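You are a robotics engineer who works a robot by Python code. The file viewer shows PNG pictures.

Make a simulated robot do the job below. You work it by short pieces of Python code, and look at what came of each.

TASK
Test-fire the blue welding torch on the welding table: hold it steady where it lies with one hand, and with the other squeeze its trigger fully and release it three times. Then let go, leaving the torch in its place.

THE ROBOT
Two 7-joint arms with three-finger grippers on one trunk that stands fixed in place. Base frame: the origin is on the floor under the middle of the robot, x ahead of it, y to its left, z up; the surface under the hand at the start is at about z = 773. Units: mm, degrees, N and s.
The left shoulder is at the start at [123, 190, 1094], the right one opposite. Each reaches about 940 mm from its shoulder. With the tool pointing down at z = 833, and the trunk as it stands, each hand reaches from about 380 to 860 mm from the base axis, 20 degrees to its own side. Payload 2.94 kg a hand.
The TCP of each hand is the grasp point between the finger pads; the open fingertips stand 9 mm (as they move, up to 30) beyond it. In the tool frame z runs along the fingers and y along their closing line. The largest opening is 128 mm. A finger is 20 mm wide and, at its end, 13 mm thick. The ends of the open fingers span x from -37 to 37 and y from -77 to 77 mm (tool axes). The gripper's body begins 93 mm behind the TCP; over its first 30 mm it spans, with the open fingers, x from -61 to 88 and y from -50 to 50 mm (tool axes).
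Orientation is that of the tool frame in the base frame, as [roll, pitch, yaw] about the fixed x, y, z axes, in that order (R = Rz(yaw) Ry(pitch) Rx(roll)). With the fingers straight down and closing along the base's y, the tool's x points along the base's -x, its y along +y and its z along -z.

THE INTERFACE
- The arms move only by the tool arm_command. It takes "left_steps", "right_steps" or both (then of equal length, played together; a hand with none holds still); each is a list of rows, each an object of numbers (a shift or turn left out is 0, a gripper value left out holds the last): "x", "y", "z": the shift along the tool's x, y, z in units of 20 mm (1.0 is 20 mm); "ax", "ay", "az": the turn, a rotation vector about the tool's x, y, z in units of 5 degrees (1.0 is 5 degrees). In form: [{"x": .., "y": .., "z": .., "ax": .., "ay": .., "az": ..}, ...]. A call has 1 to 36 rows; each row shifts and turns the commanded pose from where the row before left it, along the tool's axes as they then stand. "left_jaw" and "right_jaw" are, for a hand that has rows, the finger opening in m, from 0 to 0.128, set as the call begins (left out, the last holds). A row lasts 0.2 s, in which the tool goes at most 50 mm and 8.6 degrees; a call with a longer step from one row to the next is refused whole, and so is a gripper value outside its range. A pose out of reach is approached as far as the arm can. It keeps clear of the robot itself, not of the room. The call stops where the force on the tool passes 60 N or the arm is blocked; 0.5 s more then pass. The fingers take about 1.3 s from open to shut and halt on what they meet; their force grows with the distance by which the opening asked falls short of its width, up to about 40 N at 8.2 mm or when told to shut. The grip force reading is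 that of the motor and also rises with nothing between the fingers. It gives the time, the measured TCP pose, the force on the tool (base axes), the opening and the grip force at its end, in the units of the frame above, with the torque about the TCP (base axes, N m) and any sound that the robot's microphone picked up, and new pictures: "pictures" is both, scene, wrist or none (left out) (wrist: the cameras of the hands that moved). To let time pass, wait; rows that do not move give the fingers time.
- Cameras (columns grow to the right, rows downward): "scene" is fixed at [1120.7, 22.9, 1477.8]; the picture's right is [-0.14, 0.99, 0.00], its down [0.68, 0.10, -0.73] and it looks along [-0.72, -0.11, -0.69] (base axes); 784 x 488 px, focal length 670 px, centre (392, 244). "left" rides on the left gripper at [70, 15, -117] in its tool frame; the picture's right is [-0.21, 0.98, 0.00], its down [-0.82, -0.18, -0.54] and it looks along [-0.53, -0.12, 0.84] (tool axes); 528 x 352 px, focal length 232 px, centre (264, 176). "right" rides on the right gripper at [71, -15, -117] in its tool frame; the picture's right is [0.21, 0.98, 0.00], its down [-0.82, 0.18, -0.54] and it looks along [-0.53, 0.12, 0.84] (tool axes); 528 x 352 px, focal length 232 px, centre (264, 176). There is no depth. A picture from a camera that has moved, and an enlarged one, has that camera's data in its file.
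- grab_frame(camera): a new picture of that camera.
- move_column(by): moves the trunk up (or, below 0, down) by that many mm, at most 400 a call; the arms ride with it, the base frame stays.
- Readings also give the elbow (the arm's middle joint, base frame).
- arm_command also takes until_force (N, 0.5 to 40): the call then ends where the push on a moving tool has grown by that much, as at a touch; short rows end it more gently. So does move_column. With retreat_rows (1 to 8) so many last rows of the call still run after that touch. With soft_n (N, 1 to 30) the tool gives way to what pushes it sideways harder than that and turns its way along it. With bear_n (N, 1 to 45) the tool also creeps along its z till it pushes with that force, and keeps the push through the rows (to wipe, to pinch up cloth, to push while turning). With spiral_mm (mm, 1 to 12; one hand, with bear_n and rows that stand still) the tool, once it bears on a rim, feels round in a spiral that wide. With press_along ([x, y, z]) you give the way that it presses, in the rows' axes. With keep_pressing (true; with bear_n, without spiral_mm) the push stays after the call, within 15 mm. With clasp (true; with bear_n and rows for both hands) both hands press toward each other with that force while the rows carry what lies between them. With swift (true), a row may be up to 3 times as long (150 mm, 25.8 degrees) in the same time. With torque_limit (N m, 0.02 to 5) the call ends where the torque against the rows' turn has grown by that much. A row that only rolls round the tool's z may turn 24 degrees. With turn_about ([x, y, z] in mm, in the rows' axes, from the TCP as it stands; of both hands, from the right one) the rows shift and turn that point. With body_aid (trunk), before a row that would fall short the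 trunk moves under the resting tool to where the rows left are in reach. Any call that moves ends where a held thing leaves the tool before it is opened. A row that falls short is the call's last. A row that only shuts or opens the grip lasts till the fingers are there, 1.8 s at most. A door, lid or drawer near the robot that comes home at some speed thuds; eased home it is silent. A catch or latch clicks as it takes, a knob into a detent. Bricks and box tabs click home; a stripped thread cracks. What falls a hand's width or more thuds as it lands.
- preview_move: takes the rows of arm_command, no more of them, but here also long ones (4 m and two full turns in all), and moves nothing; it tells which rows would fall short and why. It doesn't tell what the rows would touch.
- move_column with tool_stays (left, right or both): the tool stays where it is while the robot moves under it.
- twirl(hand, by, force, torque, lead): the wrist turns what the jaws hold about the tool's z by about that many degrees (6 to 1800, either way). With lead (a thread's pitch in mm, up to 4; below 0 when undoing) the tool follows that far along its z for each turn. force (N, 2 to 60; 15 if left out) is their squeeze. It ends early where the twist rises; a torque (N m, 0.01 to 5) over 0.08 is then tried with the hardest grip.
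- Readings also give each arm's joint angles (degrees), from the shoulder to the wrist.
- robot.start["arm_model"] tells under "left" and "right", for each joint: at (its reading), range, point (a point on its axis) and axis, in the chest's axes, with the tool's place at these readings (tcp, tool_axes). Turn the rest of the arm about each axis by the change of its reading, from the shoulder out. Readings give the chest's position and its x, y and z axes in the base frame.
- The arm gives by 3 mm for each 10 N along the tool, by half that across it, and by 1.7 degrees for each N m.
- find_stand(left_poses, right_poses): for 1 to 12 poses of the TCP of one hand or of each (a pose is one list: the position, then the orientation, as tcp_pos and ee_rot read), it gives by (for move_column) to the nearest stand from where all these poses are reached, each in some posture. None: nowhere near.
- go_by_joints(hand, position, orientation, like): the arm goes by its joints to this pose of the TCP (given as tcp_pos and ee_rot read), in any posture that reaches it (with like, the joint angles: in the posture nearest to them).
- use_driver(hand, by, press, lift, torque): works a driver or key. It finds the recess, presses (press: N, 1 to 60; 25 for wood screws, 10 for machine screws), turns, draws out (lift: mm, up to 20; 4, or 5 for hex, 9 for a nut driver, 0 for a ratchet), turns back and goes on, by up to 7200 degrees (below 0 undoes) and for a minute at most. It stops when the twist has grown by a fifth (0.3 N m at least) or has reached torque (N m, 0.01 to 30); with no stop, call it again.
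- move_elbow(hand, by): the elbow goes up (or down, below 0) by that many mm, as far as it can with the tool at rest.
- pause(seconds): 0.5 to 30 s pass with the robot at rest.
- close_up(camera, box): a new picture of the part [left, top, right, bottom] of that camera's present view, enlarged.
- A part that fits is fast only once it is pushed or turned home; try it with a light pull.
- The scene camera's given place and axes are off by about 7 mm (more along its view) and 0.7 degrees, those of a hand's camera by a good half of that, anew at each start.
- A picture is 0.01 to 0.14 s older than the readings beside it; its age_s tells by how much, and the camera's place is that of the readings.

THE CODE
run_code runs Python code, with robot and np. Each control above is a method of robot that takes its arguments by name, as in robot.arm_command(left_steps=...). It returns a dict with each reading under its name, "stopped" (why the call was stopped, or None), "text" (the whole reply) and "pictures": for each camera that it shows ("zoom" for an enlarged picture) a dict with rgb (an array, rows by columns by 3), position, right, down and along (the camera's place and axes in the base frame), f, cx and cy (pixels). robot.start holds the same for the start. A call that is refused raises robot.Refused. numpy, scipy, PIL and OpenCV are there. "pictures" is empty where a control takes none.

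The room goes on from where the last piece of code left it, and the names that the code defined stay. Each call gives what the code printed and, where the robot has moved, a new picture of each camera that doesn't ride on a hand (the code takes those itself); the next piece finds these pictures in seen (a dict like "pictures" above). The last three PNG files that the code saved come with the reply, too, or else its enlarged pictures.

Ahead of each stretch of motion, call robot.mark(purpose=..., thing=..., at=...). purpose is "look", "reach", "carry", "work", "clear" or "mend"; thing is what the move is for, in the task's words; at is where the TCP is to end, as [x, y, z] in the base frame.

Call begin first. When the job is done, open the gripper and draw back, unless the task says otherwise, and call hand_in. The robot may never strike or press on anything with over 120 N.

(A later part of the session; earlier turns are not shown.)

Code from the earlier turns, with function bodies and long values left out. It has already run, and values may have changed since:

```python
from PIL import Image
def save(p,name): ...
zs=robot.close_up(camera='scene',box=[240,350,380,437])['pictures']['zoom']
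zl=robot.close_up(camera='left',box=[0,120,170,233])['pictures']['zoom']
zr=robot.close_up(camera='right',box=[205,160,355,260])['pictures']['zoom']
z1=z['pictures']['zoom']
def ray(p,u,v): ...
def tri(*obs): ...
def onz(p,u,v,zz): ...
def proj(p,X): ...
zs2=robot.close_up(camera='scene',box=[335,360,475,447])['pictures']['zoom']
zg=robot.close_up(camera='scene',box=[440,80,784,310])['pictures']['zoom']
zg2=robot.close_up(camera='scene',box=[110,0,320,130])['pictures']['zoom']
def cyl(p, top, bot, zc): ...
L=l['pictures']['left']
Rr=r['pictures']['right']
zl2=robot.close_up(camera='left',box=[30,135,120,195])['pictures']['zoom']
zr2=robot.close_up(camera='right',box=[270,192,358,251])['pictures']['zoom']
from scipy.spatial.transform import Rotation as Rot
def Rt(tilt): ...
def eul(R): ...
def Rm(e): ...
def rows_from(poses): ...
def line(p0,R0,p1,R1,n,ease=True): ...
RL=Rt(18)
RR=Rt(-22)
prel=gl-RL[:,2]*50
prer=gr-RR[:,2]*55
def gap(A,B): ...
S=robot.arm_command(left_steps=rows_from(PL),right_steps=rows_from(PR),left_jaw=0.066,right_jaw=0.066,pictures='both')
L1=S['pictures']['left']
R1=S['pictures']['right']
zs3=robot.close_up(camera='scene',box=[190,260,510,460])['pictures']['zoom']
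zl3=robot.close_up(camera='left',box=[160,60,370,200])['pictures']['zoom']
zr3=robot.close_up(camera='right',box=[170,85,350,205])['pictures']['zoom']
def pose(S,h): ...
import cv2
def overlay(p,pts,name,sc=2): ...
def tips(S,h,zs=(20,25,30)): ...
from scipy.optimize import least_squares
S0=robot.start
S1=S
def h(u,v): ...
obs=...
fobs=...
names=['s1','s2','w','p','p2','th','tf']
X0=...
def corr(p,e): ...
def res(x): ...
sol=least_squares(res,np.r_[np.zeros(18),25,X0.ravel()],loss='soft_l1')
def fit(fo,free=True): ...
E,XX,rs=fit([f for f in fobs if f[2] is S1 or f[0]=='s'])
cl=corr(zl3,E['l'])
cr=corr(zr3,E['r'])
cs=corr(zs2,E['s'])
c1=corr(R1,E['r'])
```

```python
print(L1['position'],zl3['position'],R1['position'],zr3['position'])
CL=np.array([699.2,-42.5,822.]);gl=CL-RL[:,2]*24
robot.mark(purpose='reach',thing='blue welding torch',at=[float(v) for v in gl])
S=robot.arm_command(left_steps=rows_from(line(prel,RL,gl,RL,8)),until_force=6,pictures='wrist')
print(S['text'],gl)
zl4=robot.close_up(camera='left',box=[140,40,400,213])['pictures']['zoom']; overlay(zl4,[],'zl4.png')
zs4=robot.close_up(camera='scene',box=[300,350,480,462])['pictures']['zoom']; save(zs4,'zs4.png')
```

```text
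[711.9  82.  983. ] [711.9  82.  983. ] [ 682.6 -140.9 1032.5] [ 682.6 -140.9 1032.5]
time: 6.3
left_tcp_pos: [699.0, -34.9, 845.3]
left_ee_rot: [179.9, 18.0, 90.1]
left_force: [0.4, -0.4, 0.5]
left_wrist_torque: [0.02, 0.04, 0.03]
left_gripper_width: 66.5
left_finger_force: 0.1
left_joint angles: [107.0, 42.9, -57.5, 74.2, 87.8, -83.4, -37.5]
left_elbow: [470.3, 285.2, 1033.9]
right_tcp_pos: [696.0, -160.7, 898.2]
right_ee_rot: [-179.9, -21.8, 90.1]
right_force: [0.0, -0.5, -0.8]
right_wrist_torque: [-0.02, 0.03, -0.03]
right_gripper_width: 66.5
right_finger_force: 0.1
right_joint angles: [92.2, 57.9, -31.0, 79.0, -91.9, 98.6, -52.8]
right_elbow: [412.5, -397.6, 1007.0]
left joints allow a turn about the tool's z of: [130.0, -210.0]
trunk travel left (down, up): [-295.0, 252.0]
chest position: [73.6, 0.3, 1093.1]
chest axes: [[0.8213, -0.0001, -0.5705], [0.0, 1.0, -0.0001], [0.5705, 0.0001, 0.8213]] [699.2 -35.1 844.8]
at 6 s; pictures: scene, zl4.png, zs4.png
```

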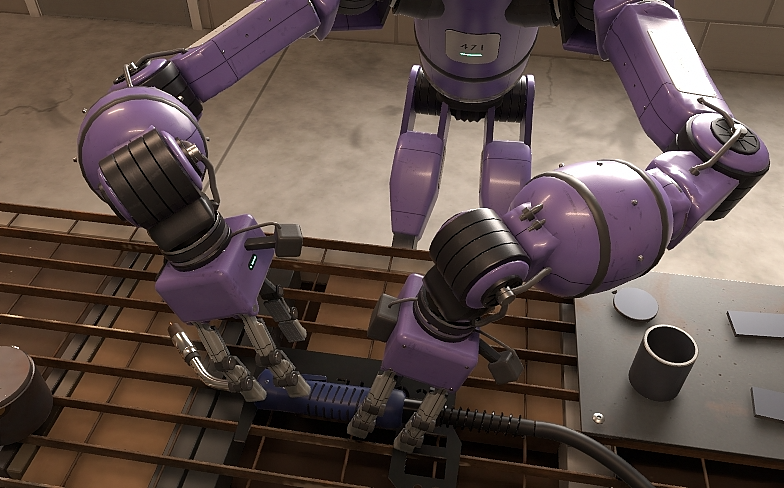

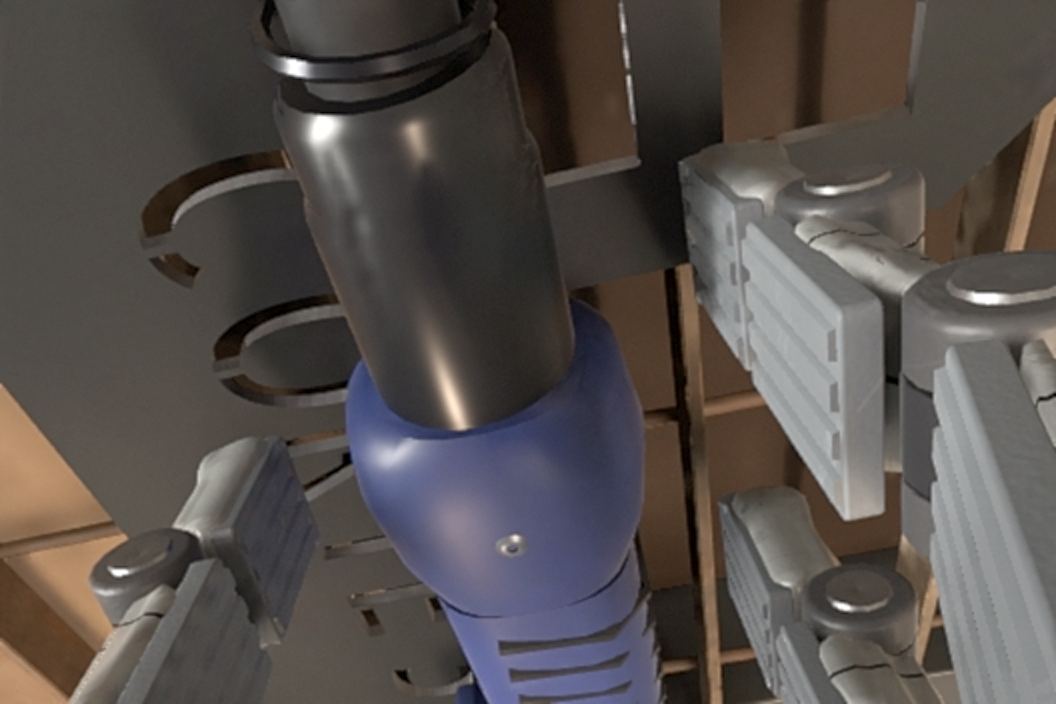

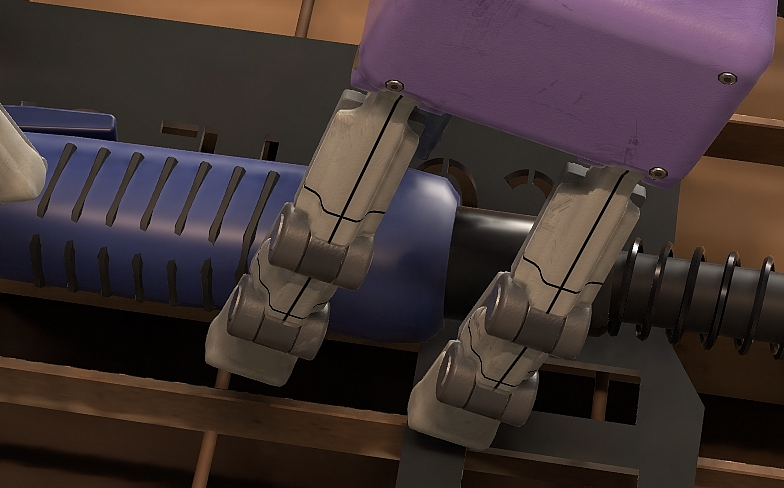

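```python
print(onz(corr(zl4,E['l']),*h(511,546),840.3))
robot.mark(purpose='work',thing='blue welding torch (hold it steady)',at=[float(v) for v in gl])
Z=dict(x=0,y=0,z=0)
S=robot.arm_command(left_steps=[Z,Z],left_jaw=0.034,pictures='wrist')
print(S['text'])
zl5=robot.close_up(camera='left',box=[140,40,400,213])['pictures']['zoom']; overlay(zl5,[],'zl5.png')
zs5=robot.close_up(camera='scene',box=[150,290,470,488])['pictures']['zoom']; save(zs5,'zs5.png')
zr5=robot.close_up(camera='right',box=[170,85,350,205])['pictures']['zoom']; overlay(zr5,[],'zr5.png')
```

```text
[701.5 -43.2 840.3]
time: 7.8
left_tcp_pos: [698.9, -35.3, 845.3]
left_ee_rot: [179.9, 18.0, 90.1]
left_force: [0.1, -1.2, 0.8]
left_mean force: [-0.13, 0.13, 0.15]
left_wrist_torque: [0.0, 0.01, -0.02]
left_gripper_width: 43.1
left_finger_force: 39.4
left_joint angles: [107.0, 42.8, -57.5, 74.2, 87.8, -83.4, -37.5]
left_elbow: [469.9, 284.1, 1029.4]
right_tcp_pos: [696.1, -160.8, 898.2]
right_ee_rot: [-179.9, -21.8, 90.1]
right_force: [-0.3, 0.3, -0.1]
right_mean force: [0.18, -0.11, 0.07]
right_wrist_torque: [-0.03, -0.02, -0.02]
right_gripper_width: 66.5
right_finger_force: 0.1
right_joint angles: [92.2, 57.9, -31.0, 79.0, -91.9, 98.6, -52.8]
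right_elbow: [412.5, -397.6, 1007.0]
left joints allow a turn about the tool's z of: [130.0, -210.0]
trunk travel left (down, up): [-295.0, 252.0]
chest position: [73.7, 0.2, 1093.0]
chest axes: [[0.8213, 0.0, -0.5706], [0.0, 1.0, 0.0], [0.5706, 0.0, 0.8213]]
at 8 s; pictures: scene, zl5.png, zs5.png, zr5.png
```

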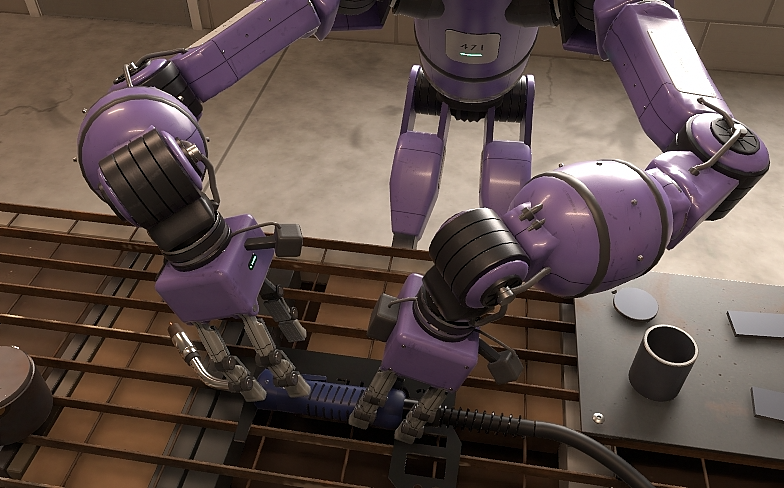

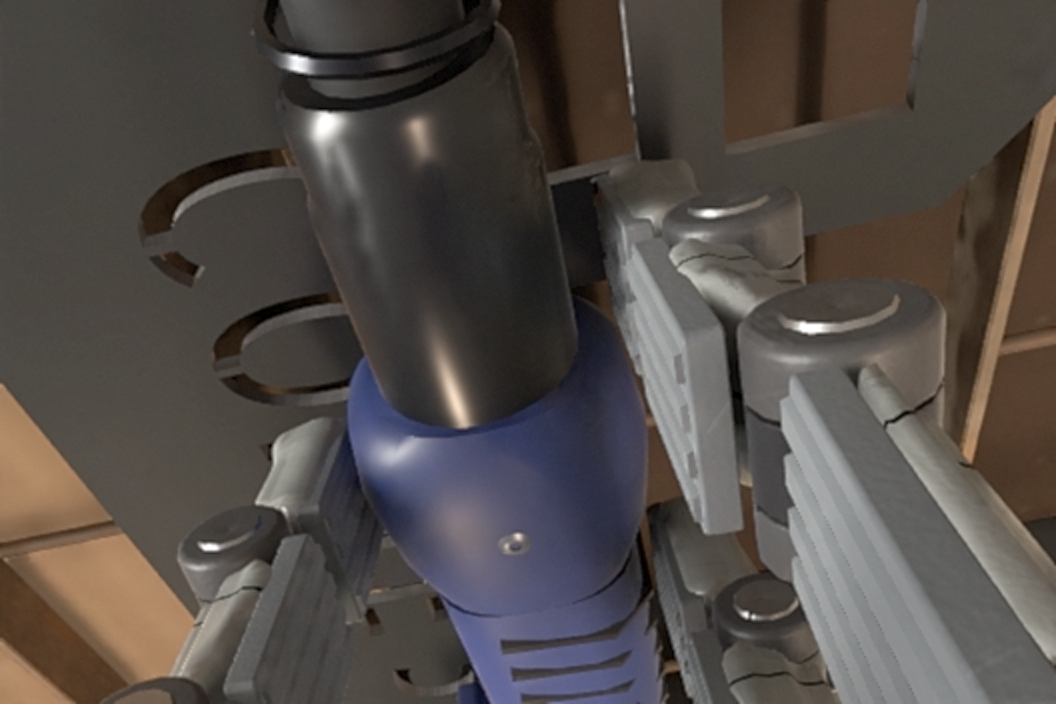

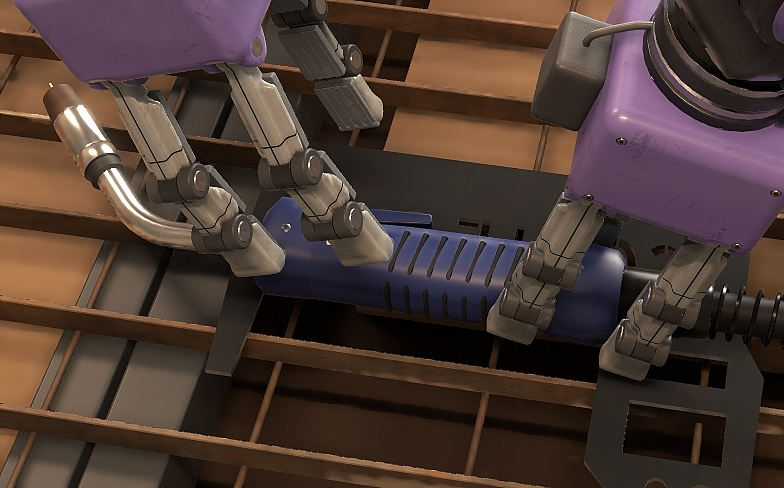

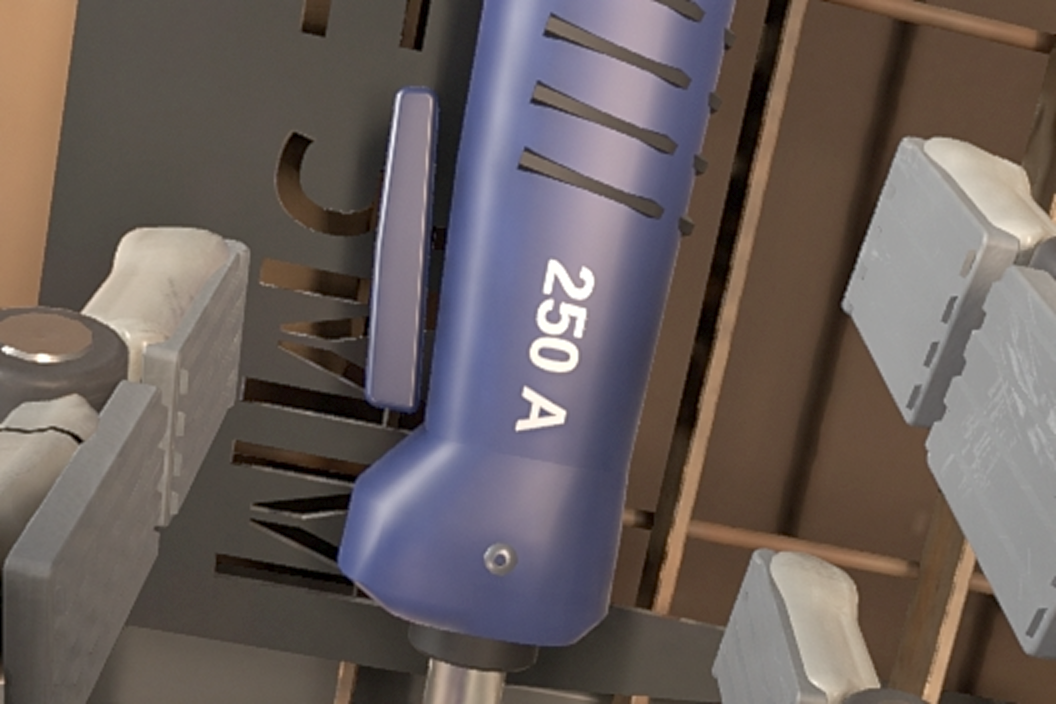

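```python
CR=np.array([698.2,-129.5,822.]);gr=CR-RR[:,2]*22.5
rows=rows_from(line(prer,RR,gr,RR,8))
pv=robot.preview_move(right_steps=rows)['text'];print(pv,gap((gl,RL),(gr,RR)))
if pv.startswith('every row'):
    robot.mark(purpose='reach',thing='trigger of the blue welding torch',at=[float(v) for v in gr])
    S=robot.arm_command(right_steps=rows,until_force=6,pictures='wrist')
    print(S['text'],gr)
    zr6=robot.close_up(camera='right',box=[170,85,350,205])['pictures']['zoom']; overlay(zr6,[],'zr6.png')
    zs6=robot.close_up(camera='scene',box=[230,330,410,442])['pictures']['zoom']; save(zs6,'zs6.png')
    zl6=robot.close_up(camera='left',box=[210,170,345,260])['pictures']['zoom']; overlay(zl6,[],'zl6.png')
```

```text
every row is in reach 28.612950646024625
time: 10.7
left_tcp_pos: [698.9, -35.3, 845.3]
left_ee_rot: [179.9, 18.0, 90.1]
left_force: [-0.5, 0.1, -1.4]
left_wrist_torque: [-0.04, -0.01, -0.04]
left_gripper_width: 43.1
left_finger_force: 39.2
left_joint angles: [107.0, 42.8, -57.5, 74.2, 87.7, -83.4, -37.5]
left_elbow: [469.9, 284.1, 1029.4]
right_tcp_pos: [697.5, -135.9, 842.7]
right_ee_rot: [-179.9, -21.8, 90.1]
right_force: [0.2, -0.5, 0.8]
right_wrist_torque: [0.01, -0.01, -0.02]
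right_gripper_width: 66.5
right_finger_force: 0.1
right_joint angles: [89.1, 54.6, -33.4, 79.1, -95.0, 93.5, -52.7]
right_elbow: [411.9, -386.1, 982.6]
right joints allow a turn about the tool's z of: [230.0, -120.0]
trunk travel left (down, up): [-295.0, 252.0]
chest position: [73.7, 0.2, 1093.1]
chest axes: [[0.8212, 0.0, -0.5706], [0.0, 1.0, 0.0], [0.5706, 0.0, 0.8212]] [ 698.2 -137.9  842.9]
at 11 s; pictures: scene, zr6.png, zs6.png, zl6.png
```

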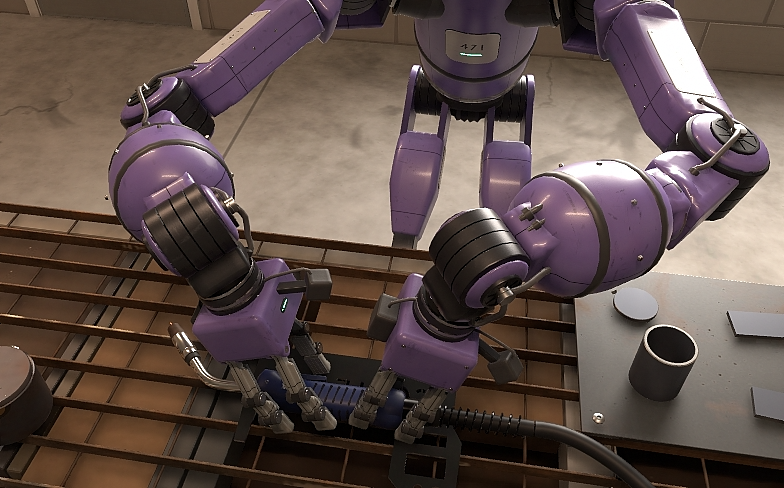

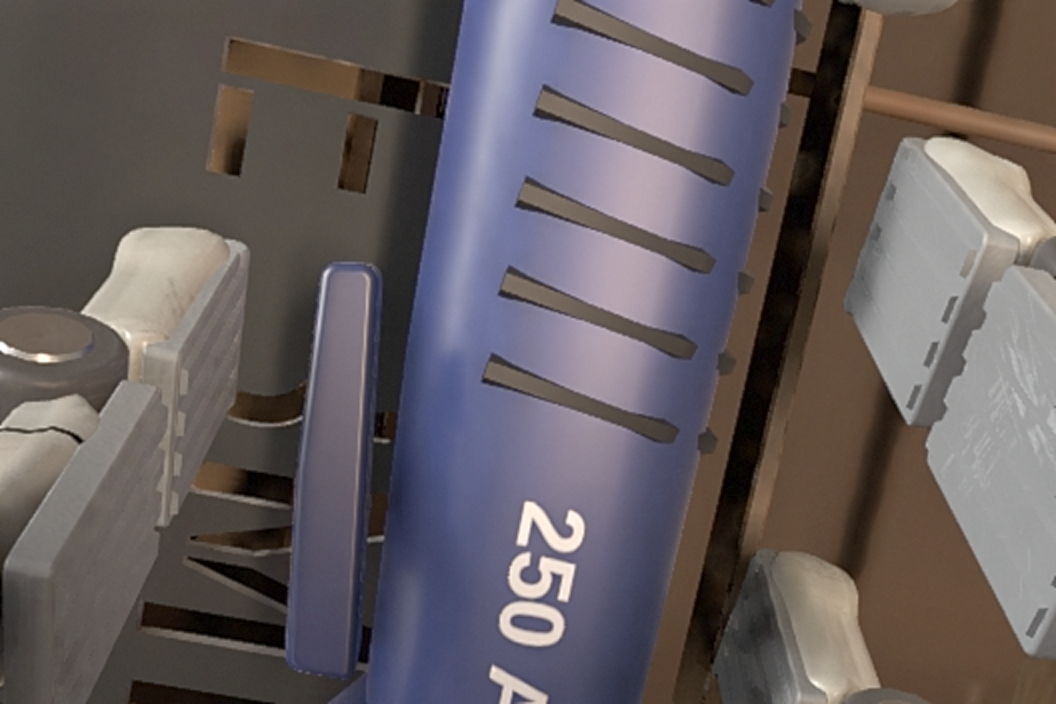

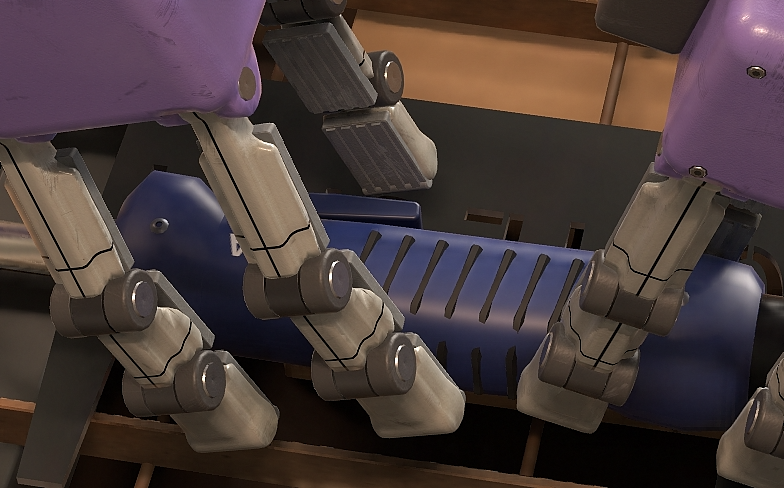

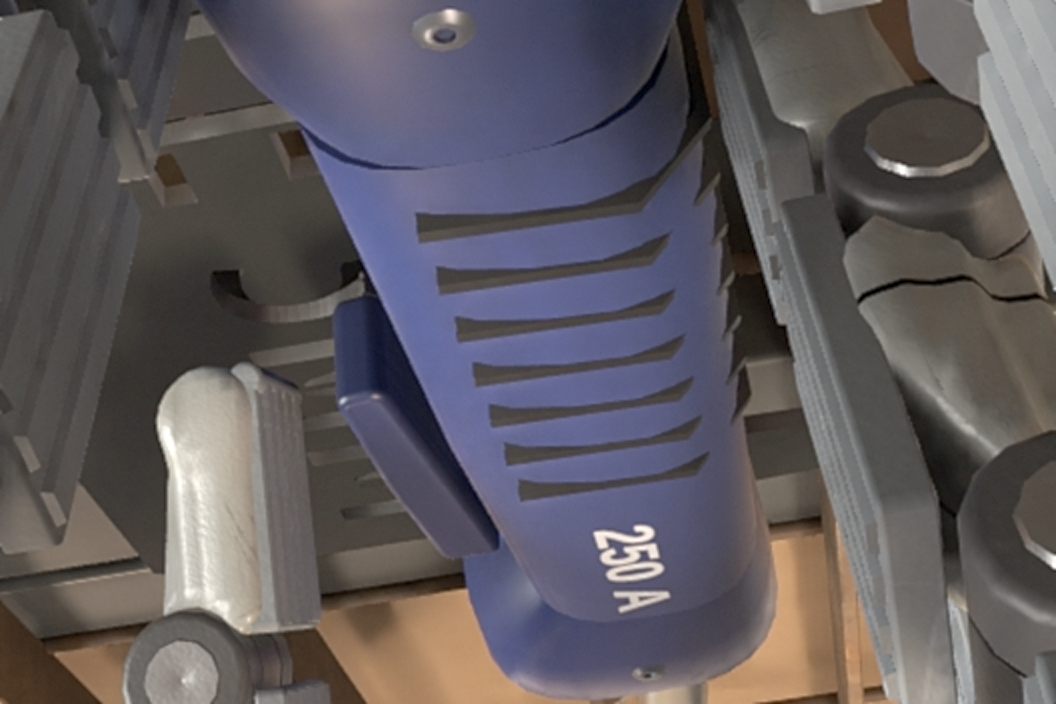

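```python
c6=corr(zr6,E['r'])
print(tri((cr,*h(395,91)),(c6,*h(322,266))),tri((corr(zs,E['s']),484,149),(c6,*h(322,266))))
for uv,zz in [((320,266),828),((381,268),828),((287,662),828),((463,5),822),((410,300),822),((370,660),822),((793,30),822),((735,310),822),((700,470),822),((643,700),822)]:
    print(uv,onz(c6,*h(*uv),zz))
p,R=pose(S,'right')
for x,s,uv in [(10,-1,(250,243)),(-10,-1,(240,402)),(37,1,(905,137)),(17,1,(842,305)),(-17,1,(756,549)),(-37,1,(713,673))]:
    P=p+R@np.array([x,s*33.25,25]);print(P,onz(c6,*h(*uv),P[2]))
```

```text
(array([ 671.5, -115.6,  814.4]), [0.9, 0.9]) (array([ 672.1, -116.4,  827.4]), [1.3, 1.3])
(320, 266) [ 671.5 -115.2  828. ]
(381, 268) [ 678.  -114.1  828. ]
(287, 662) [ 675.5 -160.1  828. ]
(463, 5) [681.5 -84.3 822. ]
(410, 300) [ 681.7 -117.   822. ]
(370, 660) [ 684.8 -160.   822. ]
(793, 30) [718.3 -78.9 822. ]
(735, 310) [ 718.9 -110.6  822. ]
(700, 470) [ 719.1 -129.8  822. ]
(643, 700) [ 718.5 -159.1  822. ]
[ 664.2 -117.4  823.3] [ 663.1 -114.4  823.3]
[ 664.2 -136.   815.8] [ 664.  -133.1  815.8]
[730.6 -92.2 833.2] [730.3 -89.1 833.2]
[ 730.7 -110.8  825.7] [ 730.2 -107.5  825.7]
[ 730.7 -142.3  813.1] [ 730.5 -139.4  813.1]
[ 730.7 -160.9  805.7] [ 730.8 -158.5  805.7]
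at 11 s; pictures: none, as the robot has not moved
```

```python
def brief(S):
    print('\n'.join(t for t in S['text'].split('\n') if not any(k in t for k in ['joint','elbow','chest','trunk'])))
robot.mark(purpose='work',thing='trigger of the blue welding torch',at=[float(v) for v in gr])
S=robot.arm_command(right_steps=[Z,Z,Z],right_jaw=0.026,pictures='wrist')
brief(S)
zr7=robot.close_up(camera='right',box=[170,85,350,205])['pictures']['zoom']; overlay(zr7,[],'zr7.png')
zs7=robot.close_up(camera='scene',box=[150,290,470,488])['pictures']['zoom']; save(zs7,'zs7.png')
zl7=robot.close_up(camera='left',box=[210,170,345,260])['pictures']['zoom']; overlay(zl7,[],'zl7.png')
```

```text
time: 12.1
left_tcp_pos: [699.6, -35.4, 844.8]
left_ee_rot: [179.9, 18.0, 90.3]
left_force: [-2.0, -0.2, 0.6]
left_mean force: [-1.23, -0.59, -0.13]
left_wrist_torque: [0.07, -0.03, 0.15]
left_gripper_width: 43.1
left_finger_force: 39.7
right_tcp_pos: [698.0, -135.6, 842.8]
right_ee_rot: [-180.0, -21.8, 89.3]
right_force: [2.1, 1.5, 1.2]
right_mean force: [1.15, 0.55, 0.13]
right_wrist_torque: [-0.04, -0.02, -0.36]
right_gripper_width: 40.9
right_finger_force: 39.9
heard: click
at 13 s; pictures: scene, zr7.png, zs7.png, zl7.png
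```

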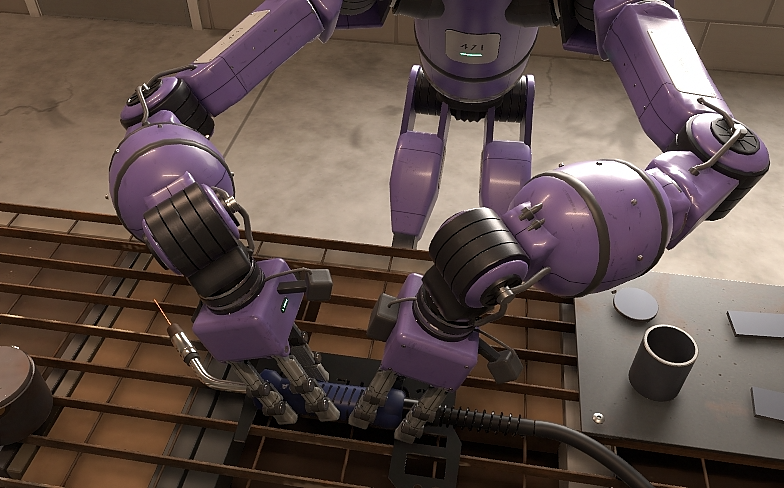

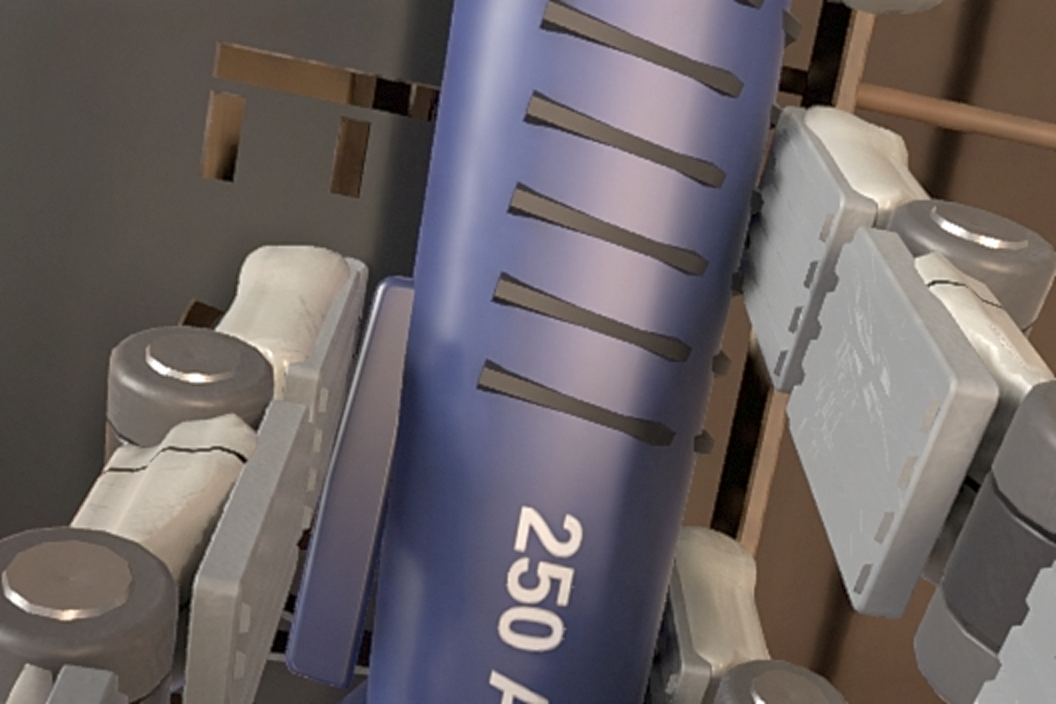

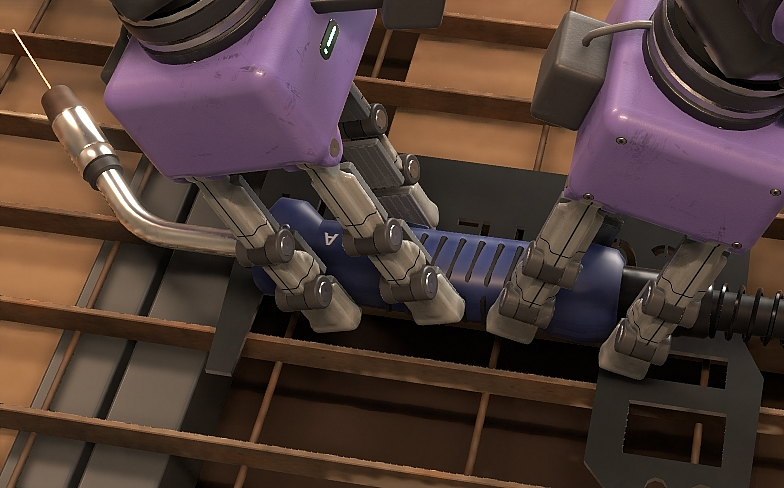

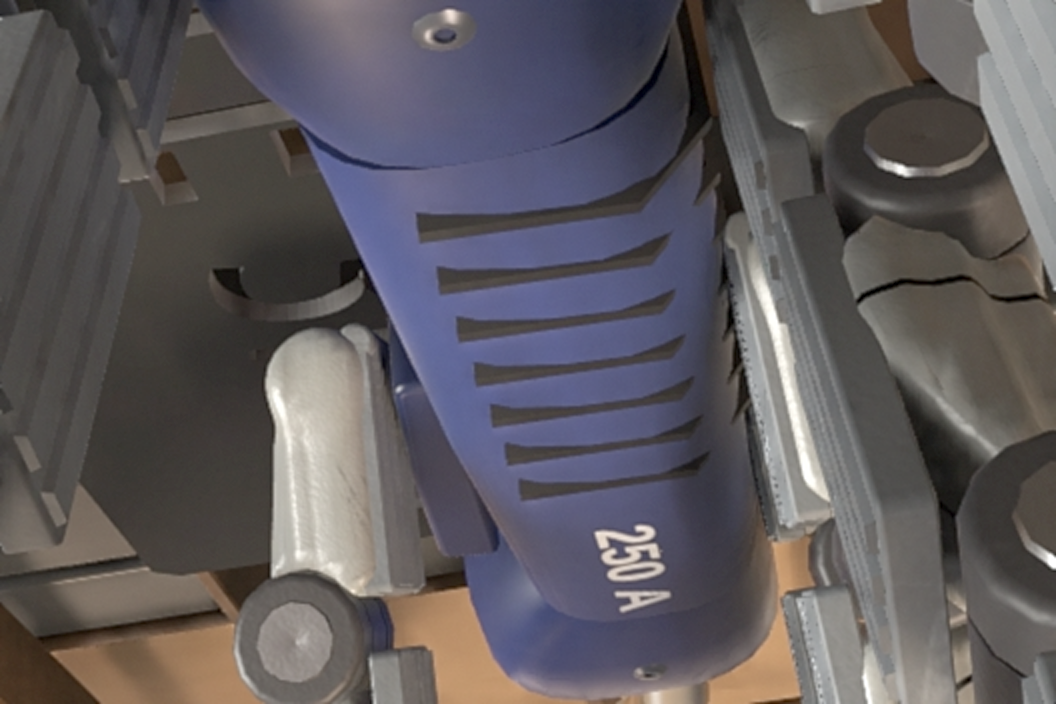

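```python
S=robot.arm_command(right_steps=[Z,Z],right_jaw=0.060,pictures='wrist')
brief(S)
zr8=robot.close_up(camera='right',box=[170,85,350,205])['pictures']['zoom']; overlay(zr8,[],'zr8.png')
```

```text
time: 14.3
left_tcp_pos: [700.0, -35.0, 844.8]
left_ee_rot: [179.9, 18.0, 90.2]
left_force: [-0.5, -0.7, 0.7]
left_mean force: [-0.71, -0.41, 0.09]
left_wrist_torque: [-0.03, -0.03, 0.06]
left_gripper_width: 43.1
left_finger_force: 39.4
right_tcp_pos: [697.2, -135.8, 842.6]
right_ee_rot: [180.0, -22.0, 90.5]
right_force: [-0.3, 0.2, 0.2]
right_mean force: [0.71, 0.4, 0.32]
right_wrist_torque: [0.01, 0.01, 0.01]
right_gripper_width: 60.1
right_finger_force: 0.0
at 14 s; pictures: scene, zr8.png
```

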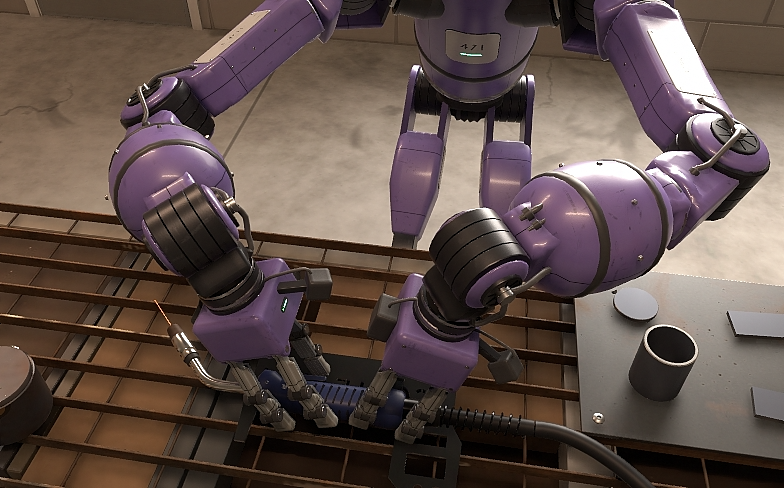

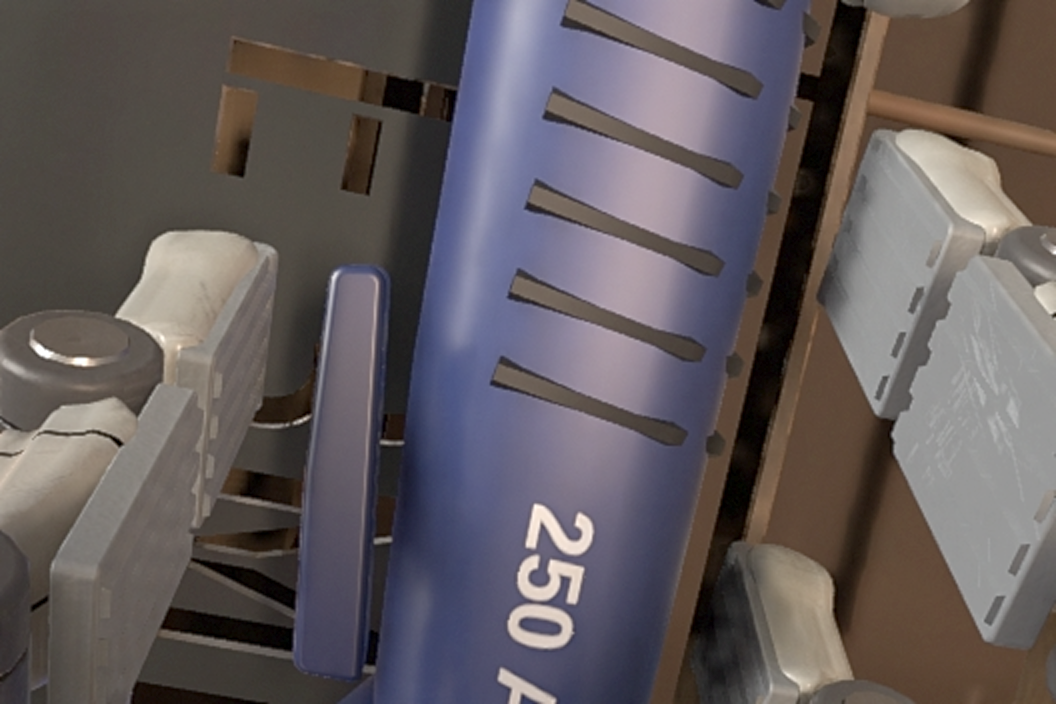

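```python
robot.mark(purpose='work',thing='trigger of the blue welding torch',at=[float(v) for v in gr])
ims=[]
for k in (2,3):
    for jaw,n in ((0.026,3),(0.060,2)):
        S=robot.arm_command(right_steps=[Z]*n,right_jaw=jaw,pictures='wrist')
        print(k,jaw,S['stopped'],S['time'],S['right_gripper_width'],S['right_finger_force'],S['left_gripper_width'],S['left_finger_force'],S.get('heard'))
        ims.append(cv2.resize(np.asarray(S['pictures']['right']['rgb'])[85:205,170:350].astype(np.uint8),None,fx=3,fy=3,interpolation=cv2.INTER_CUBIC))
Image.fromarray(np.vstack([np.hstack(ims[:2]),np.hstack(ims[2:])])).save('cyc.png')
```

```text
2 0.026 None 15.6 40.5 40.0 43.1 39.0 click
2 0.06 None 16.8 60.1 0.0 43.1 39.8 None
3 0.026 None 18.2 40.7 39.9 43.1 40.0 click
3 0.06 None 19.5 59.9 0.0 43.1 39.4 None
at 20 s; pictures: scene, cyc.png
```

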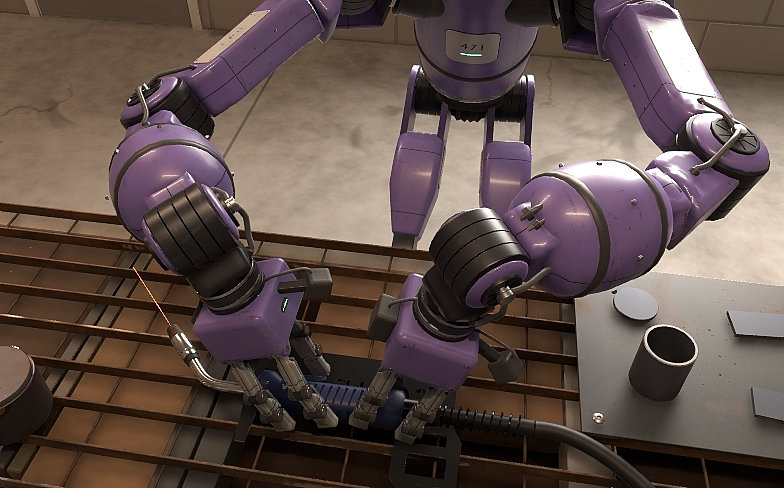

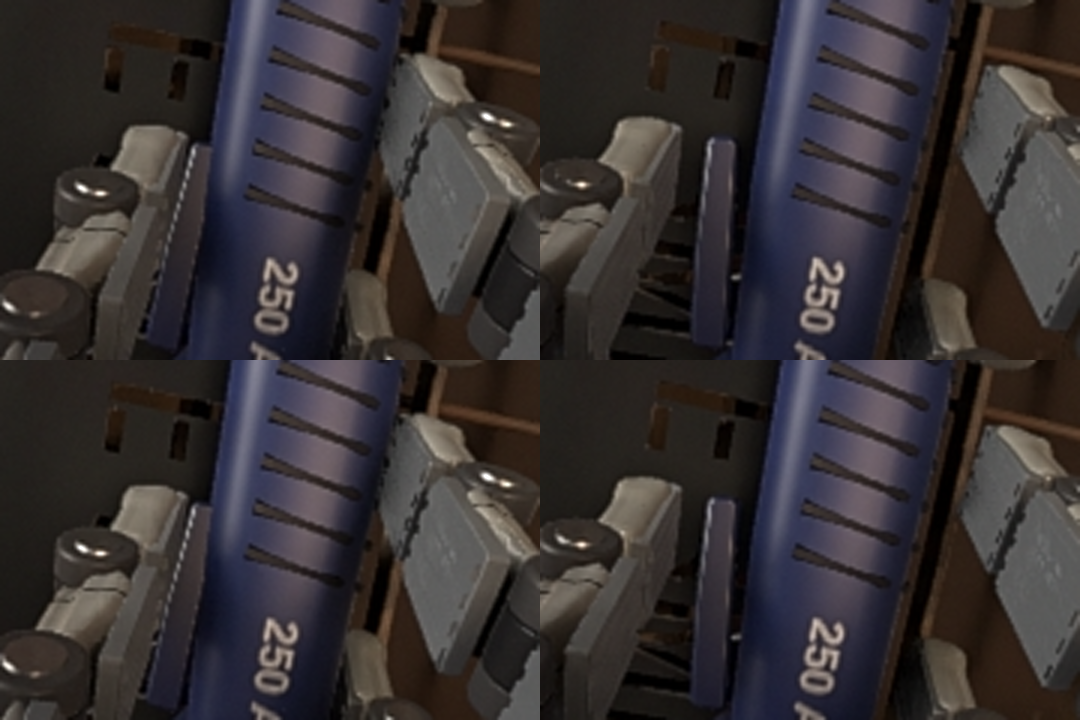

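```python
el=gl-RL[:,2]*140; er=gr-RR[:,2]*140
rl=[Z]*3+rows_from(line(gl,RL,el,RL,8)); rr=[Z]*3+rows_from(line(gr,RR,er,RR,8))
pv=robot.preview_move(left_steps=rl,right_steps=rr)['text'];print(pv)
if pv.startswith('every row'):
    robot.mark(purpose='clear',thing='blue welding torch',at=[float(v) for v in el])
    S=robot.arm_command(left_steps=rl,right_steps=rr,left_jaw=0.09,right_jaw=0.09,pictures='scene')
    brief(S)
    z9=robot.close_up(camera='scene',box=[150,290,470,488])['pictures']['zoom']
    Image.fromarray(np.vstack([z1['rgb'],z9['rgb']]).astype(np.uint8)).save('cmp.png')
```

```text
right hand would fall short: row 10, 11 (row 10: the arm would meet the robot's body; short by 8.0 mm and 0.0 degrees; the last pose is in reach with the trunk moved by 50.0 mm; with body_aid the robot looks for a place from which the rows are in reach)
at 20 s; pictures: scene
```

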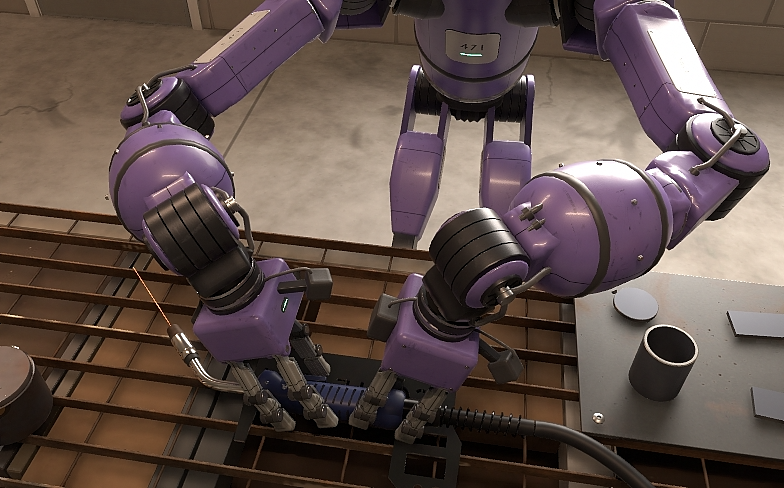

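```python
def retreat(g,t0,t1):
    ds=[0,10,28,50,74,98,118,133,140];o=[]
    for d in ds:
        s=max(0,(d-40)/100);o.append((g-Rt(t0)[:,2]*d,Rt(t0+(t1-t0)*s)))
    return o
rl=[Z]*3+rows_from(retreat(gl,18,10)); rr=[Z]*3+rows_from(retreat(gr,-22,-8))
pv=robot.preview_move(left_steps=rl,right_steps=rr)['text'];print(pv,[round(gap(a,b)) for a,b in zip(retreat(gl,18,10),retreat(gr,-22,-8))])
if pv.startswith('every row'):
    robot.mark(purpose='clear',thing='blue welding torch',at=[float(v) for v in el])
    S=robot.arm_command(left_steps=rl,right_steps=rr,left_jaw=0.09,right_jaw=0.09,pictures='scene')
    brief(S)
    z9=robot.close_up(camera='scene',box=[150,290,470,488])['pictures']['zoom']
    Image.fromarray(np.vstack([z1['rgb'],z9['rgb']]).astype(np.uint8)).save('cmp.png')
```

```text
right hand would fall short: row 8, 9, 10, 11 (row 8: the arm would meet the robot's body; short by 12.0 mm and 2.0 degrees; the last pose is in reach with the trunk moved by 100.0 mm; with body_aid the robot looks for a place from which the rows are in reach) [29, 35, 47, 57, 63, 69, 74, 78, 80]
at 20 s; pictures: scene
```

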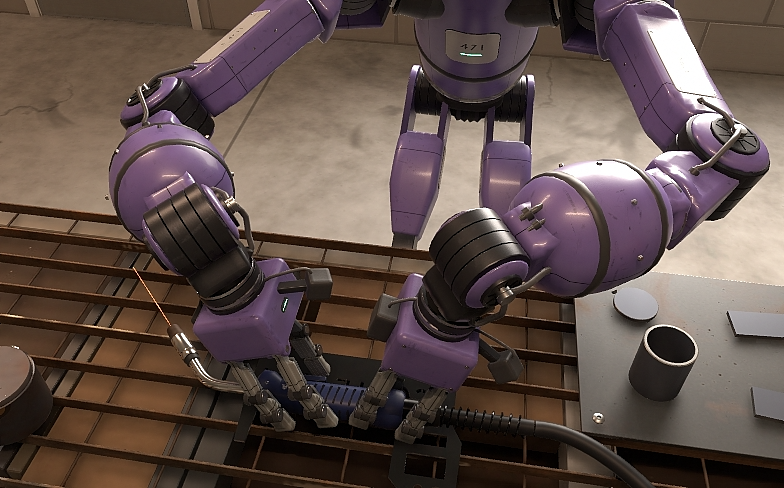

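```python
def ret2(g,R0,D,dx,yaw,ds=(0,.07,.2,.36,.53,.7,.84,.95,1)):
    o=[]
    for f in ds:
        d=f*D;s=max(0,(d-45)/(D-45))**1.5
        o.append((g-R0[:,2]*d+np.array([dx*s,0,0]),Rot.from_euler('z',yaw*s,degrees=True).as_matrix()@R0))
    return o
for D,dx,yaw in [(110,0,0),(120,0,0),(130,-40,0),(130,-40,20)]:
    rl=[Z]*3+rows_from(ret2(gl,RL,D,dx,yaw)); rr=[Z]*3+rows_from(ret2(gr,RR,D,dx,yaw))
    print(D,dx,yaw,robot.preview_move(left_steps=rl,right_steps=rr)['text'])
```

```text
110 0 0 every row is in reach
120 0 0 every row is in reach
130 -40 0 every row is in reach
130 -40 20 right hand would fall short: row 10, 11 (row 10: the arm would meet the robot's body; short by 17.0 mm and 5.0 degrees; the last pose is in reach with the trunk moved by 50.0 mm; with body_aid the robot looks for a place from which the rows are in reach)
at 20 s; pictures: scene
```

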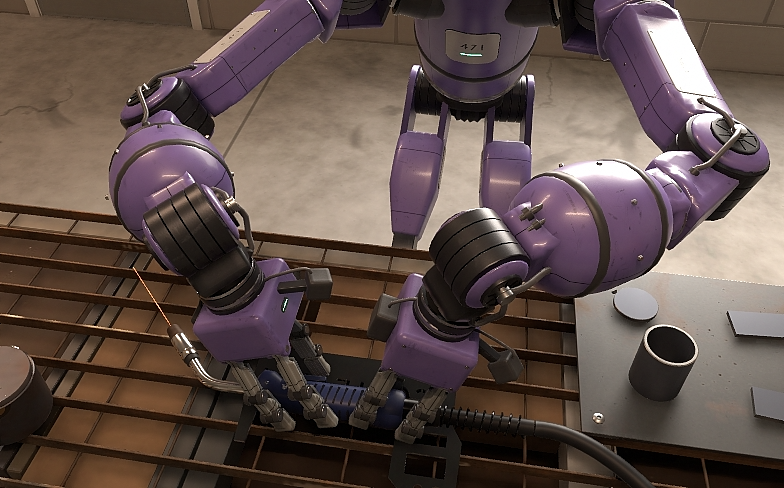

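```python
A=ret2(gl,RL,130,-40,0);B=ret2(gr,RR,130,-40,0)
robot.mark(purpose='clear',thing='blue welding torch',at=[float(v) for v in A[-1][0]])
S=robot.arm_command(left_steps=[Z]*3+rows_from(A),right_steps=[Z]*3+rows_from(B),left_jaw=0.09,right_jaw=0.09,pictures='scene')
brief(S)
z9=robot.close_up(camera='scene',box=[150,290,470,488])['pictures']['zoom']
Image.fromarray(np.vstack([z1['rgb'],z9['rgb']]).astype(np.uint8)).save('cmp.png')
```

```text
time: 22.8
left_tcp_pos: [659.0, 5.8, 968.2]
left_ee_rot: [179.8, 18.1, 90.1]
left_force: [0.6, 0.0, 0.8]
left_wrist_torque: [-0.03, 0.03, 0.01]
left_gripper_width: 89.9
left_finger_force: 0.1
right_tcp_pos: [656.8, -184.3, 964.9]
right_ee_rot: [179.9, -21.8, 90.5]
right_force: [-0.3, -0.4, 0.4]
right_wrist_torque: [0.03, -0.02, -0.02]
right_gripper_width: 90.2
right_finger_force: 0.0
at 23 s; pictures: scene, cmp.png
```

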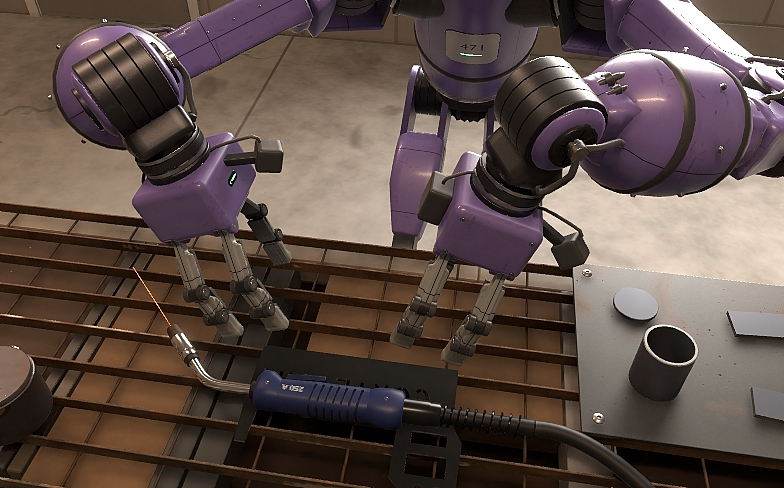

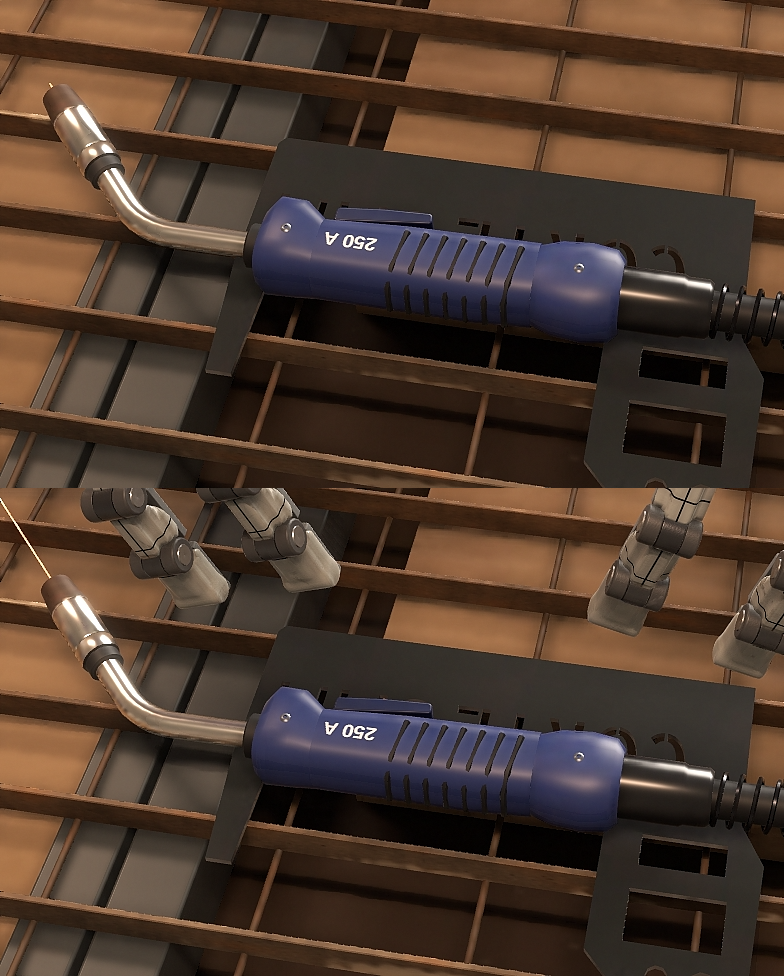

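Request:
hand_in()

```text
Handed in.
```

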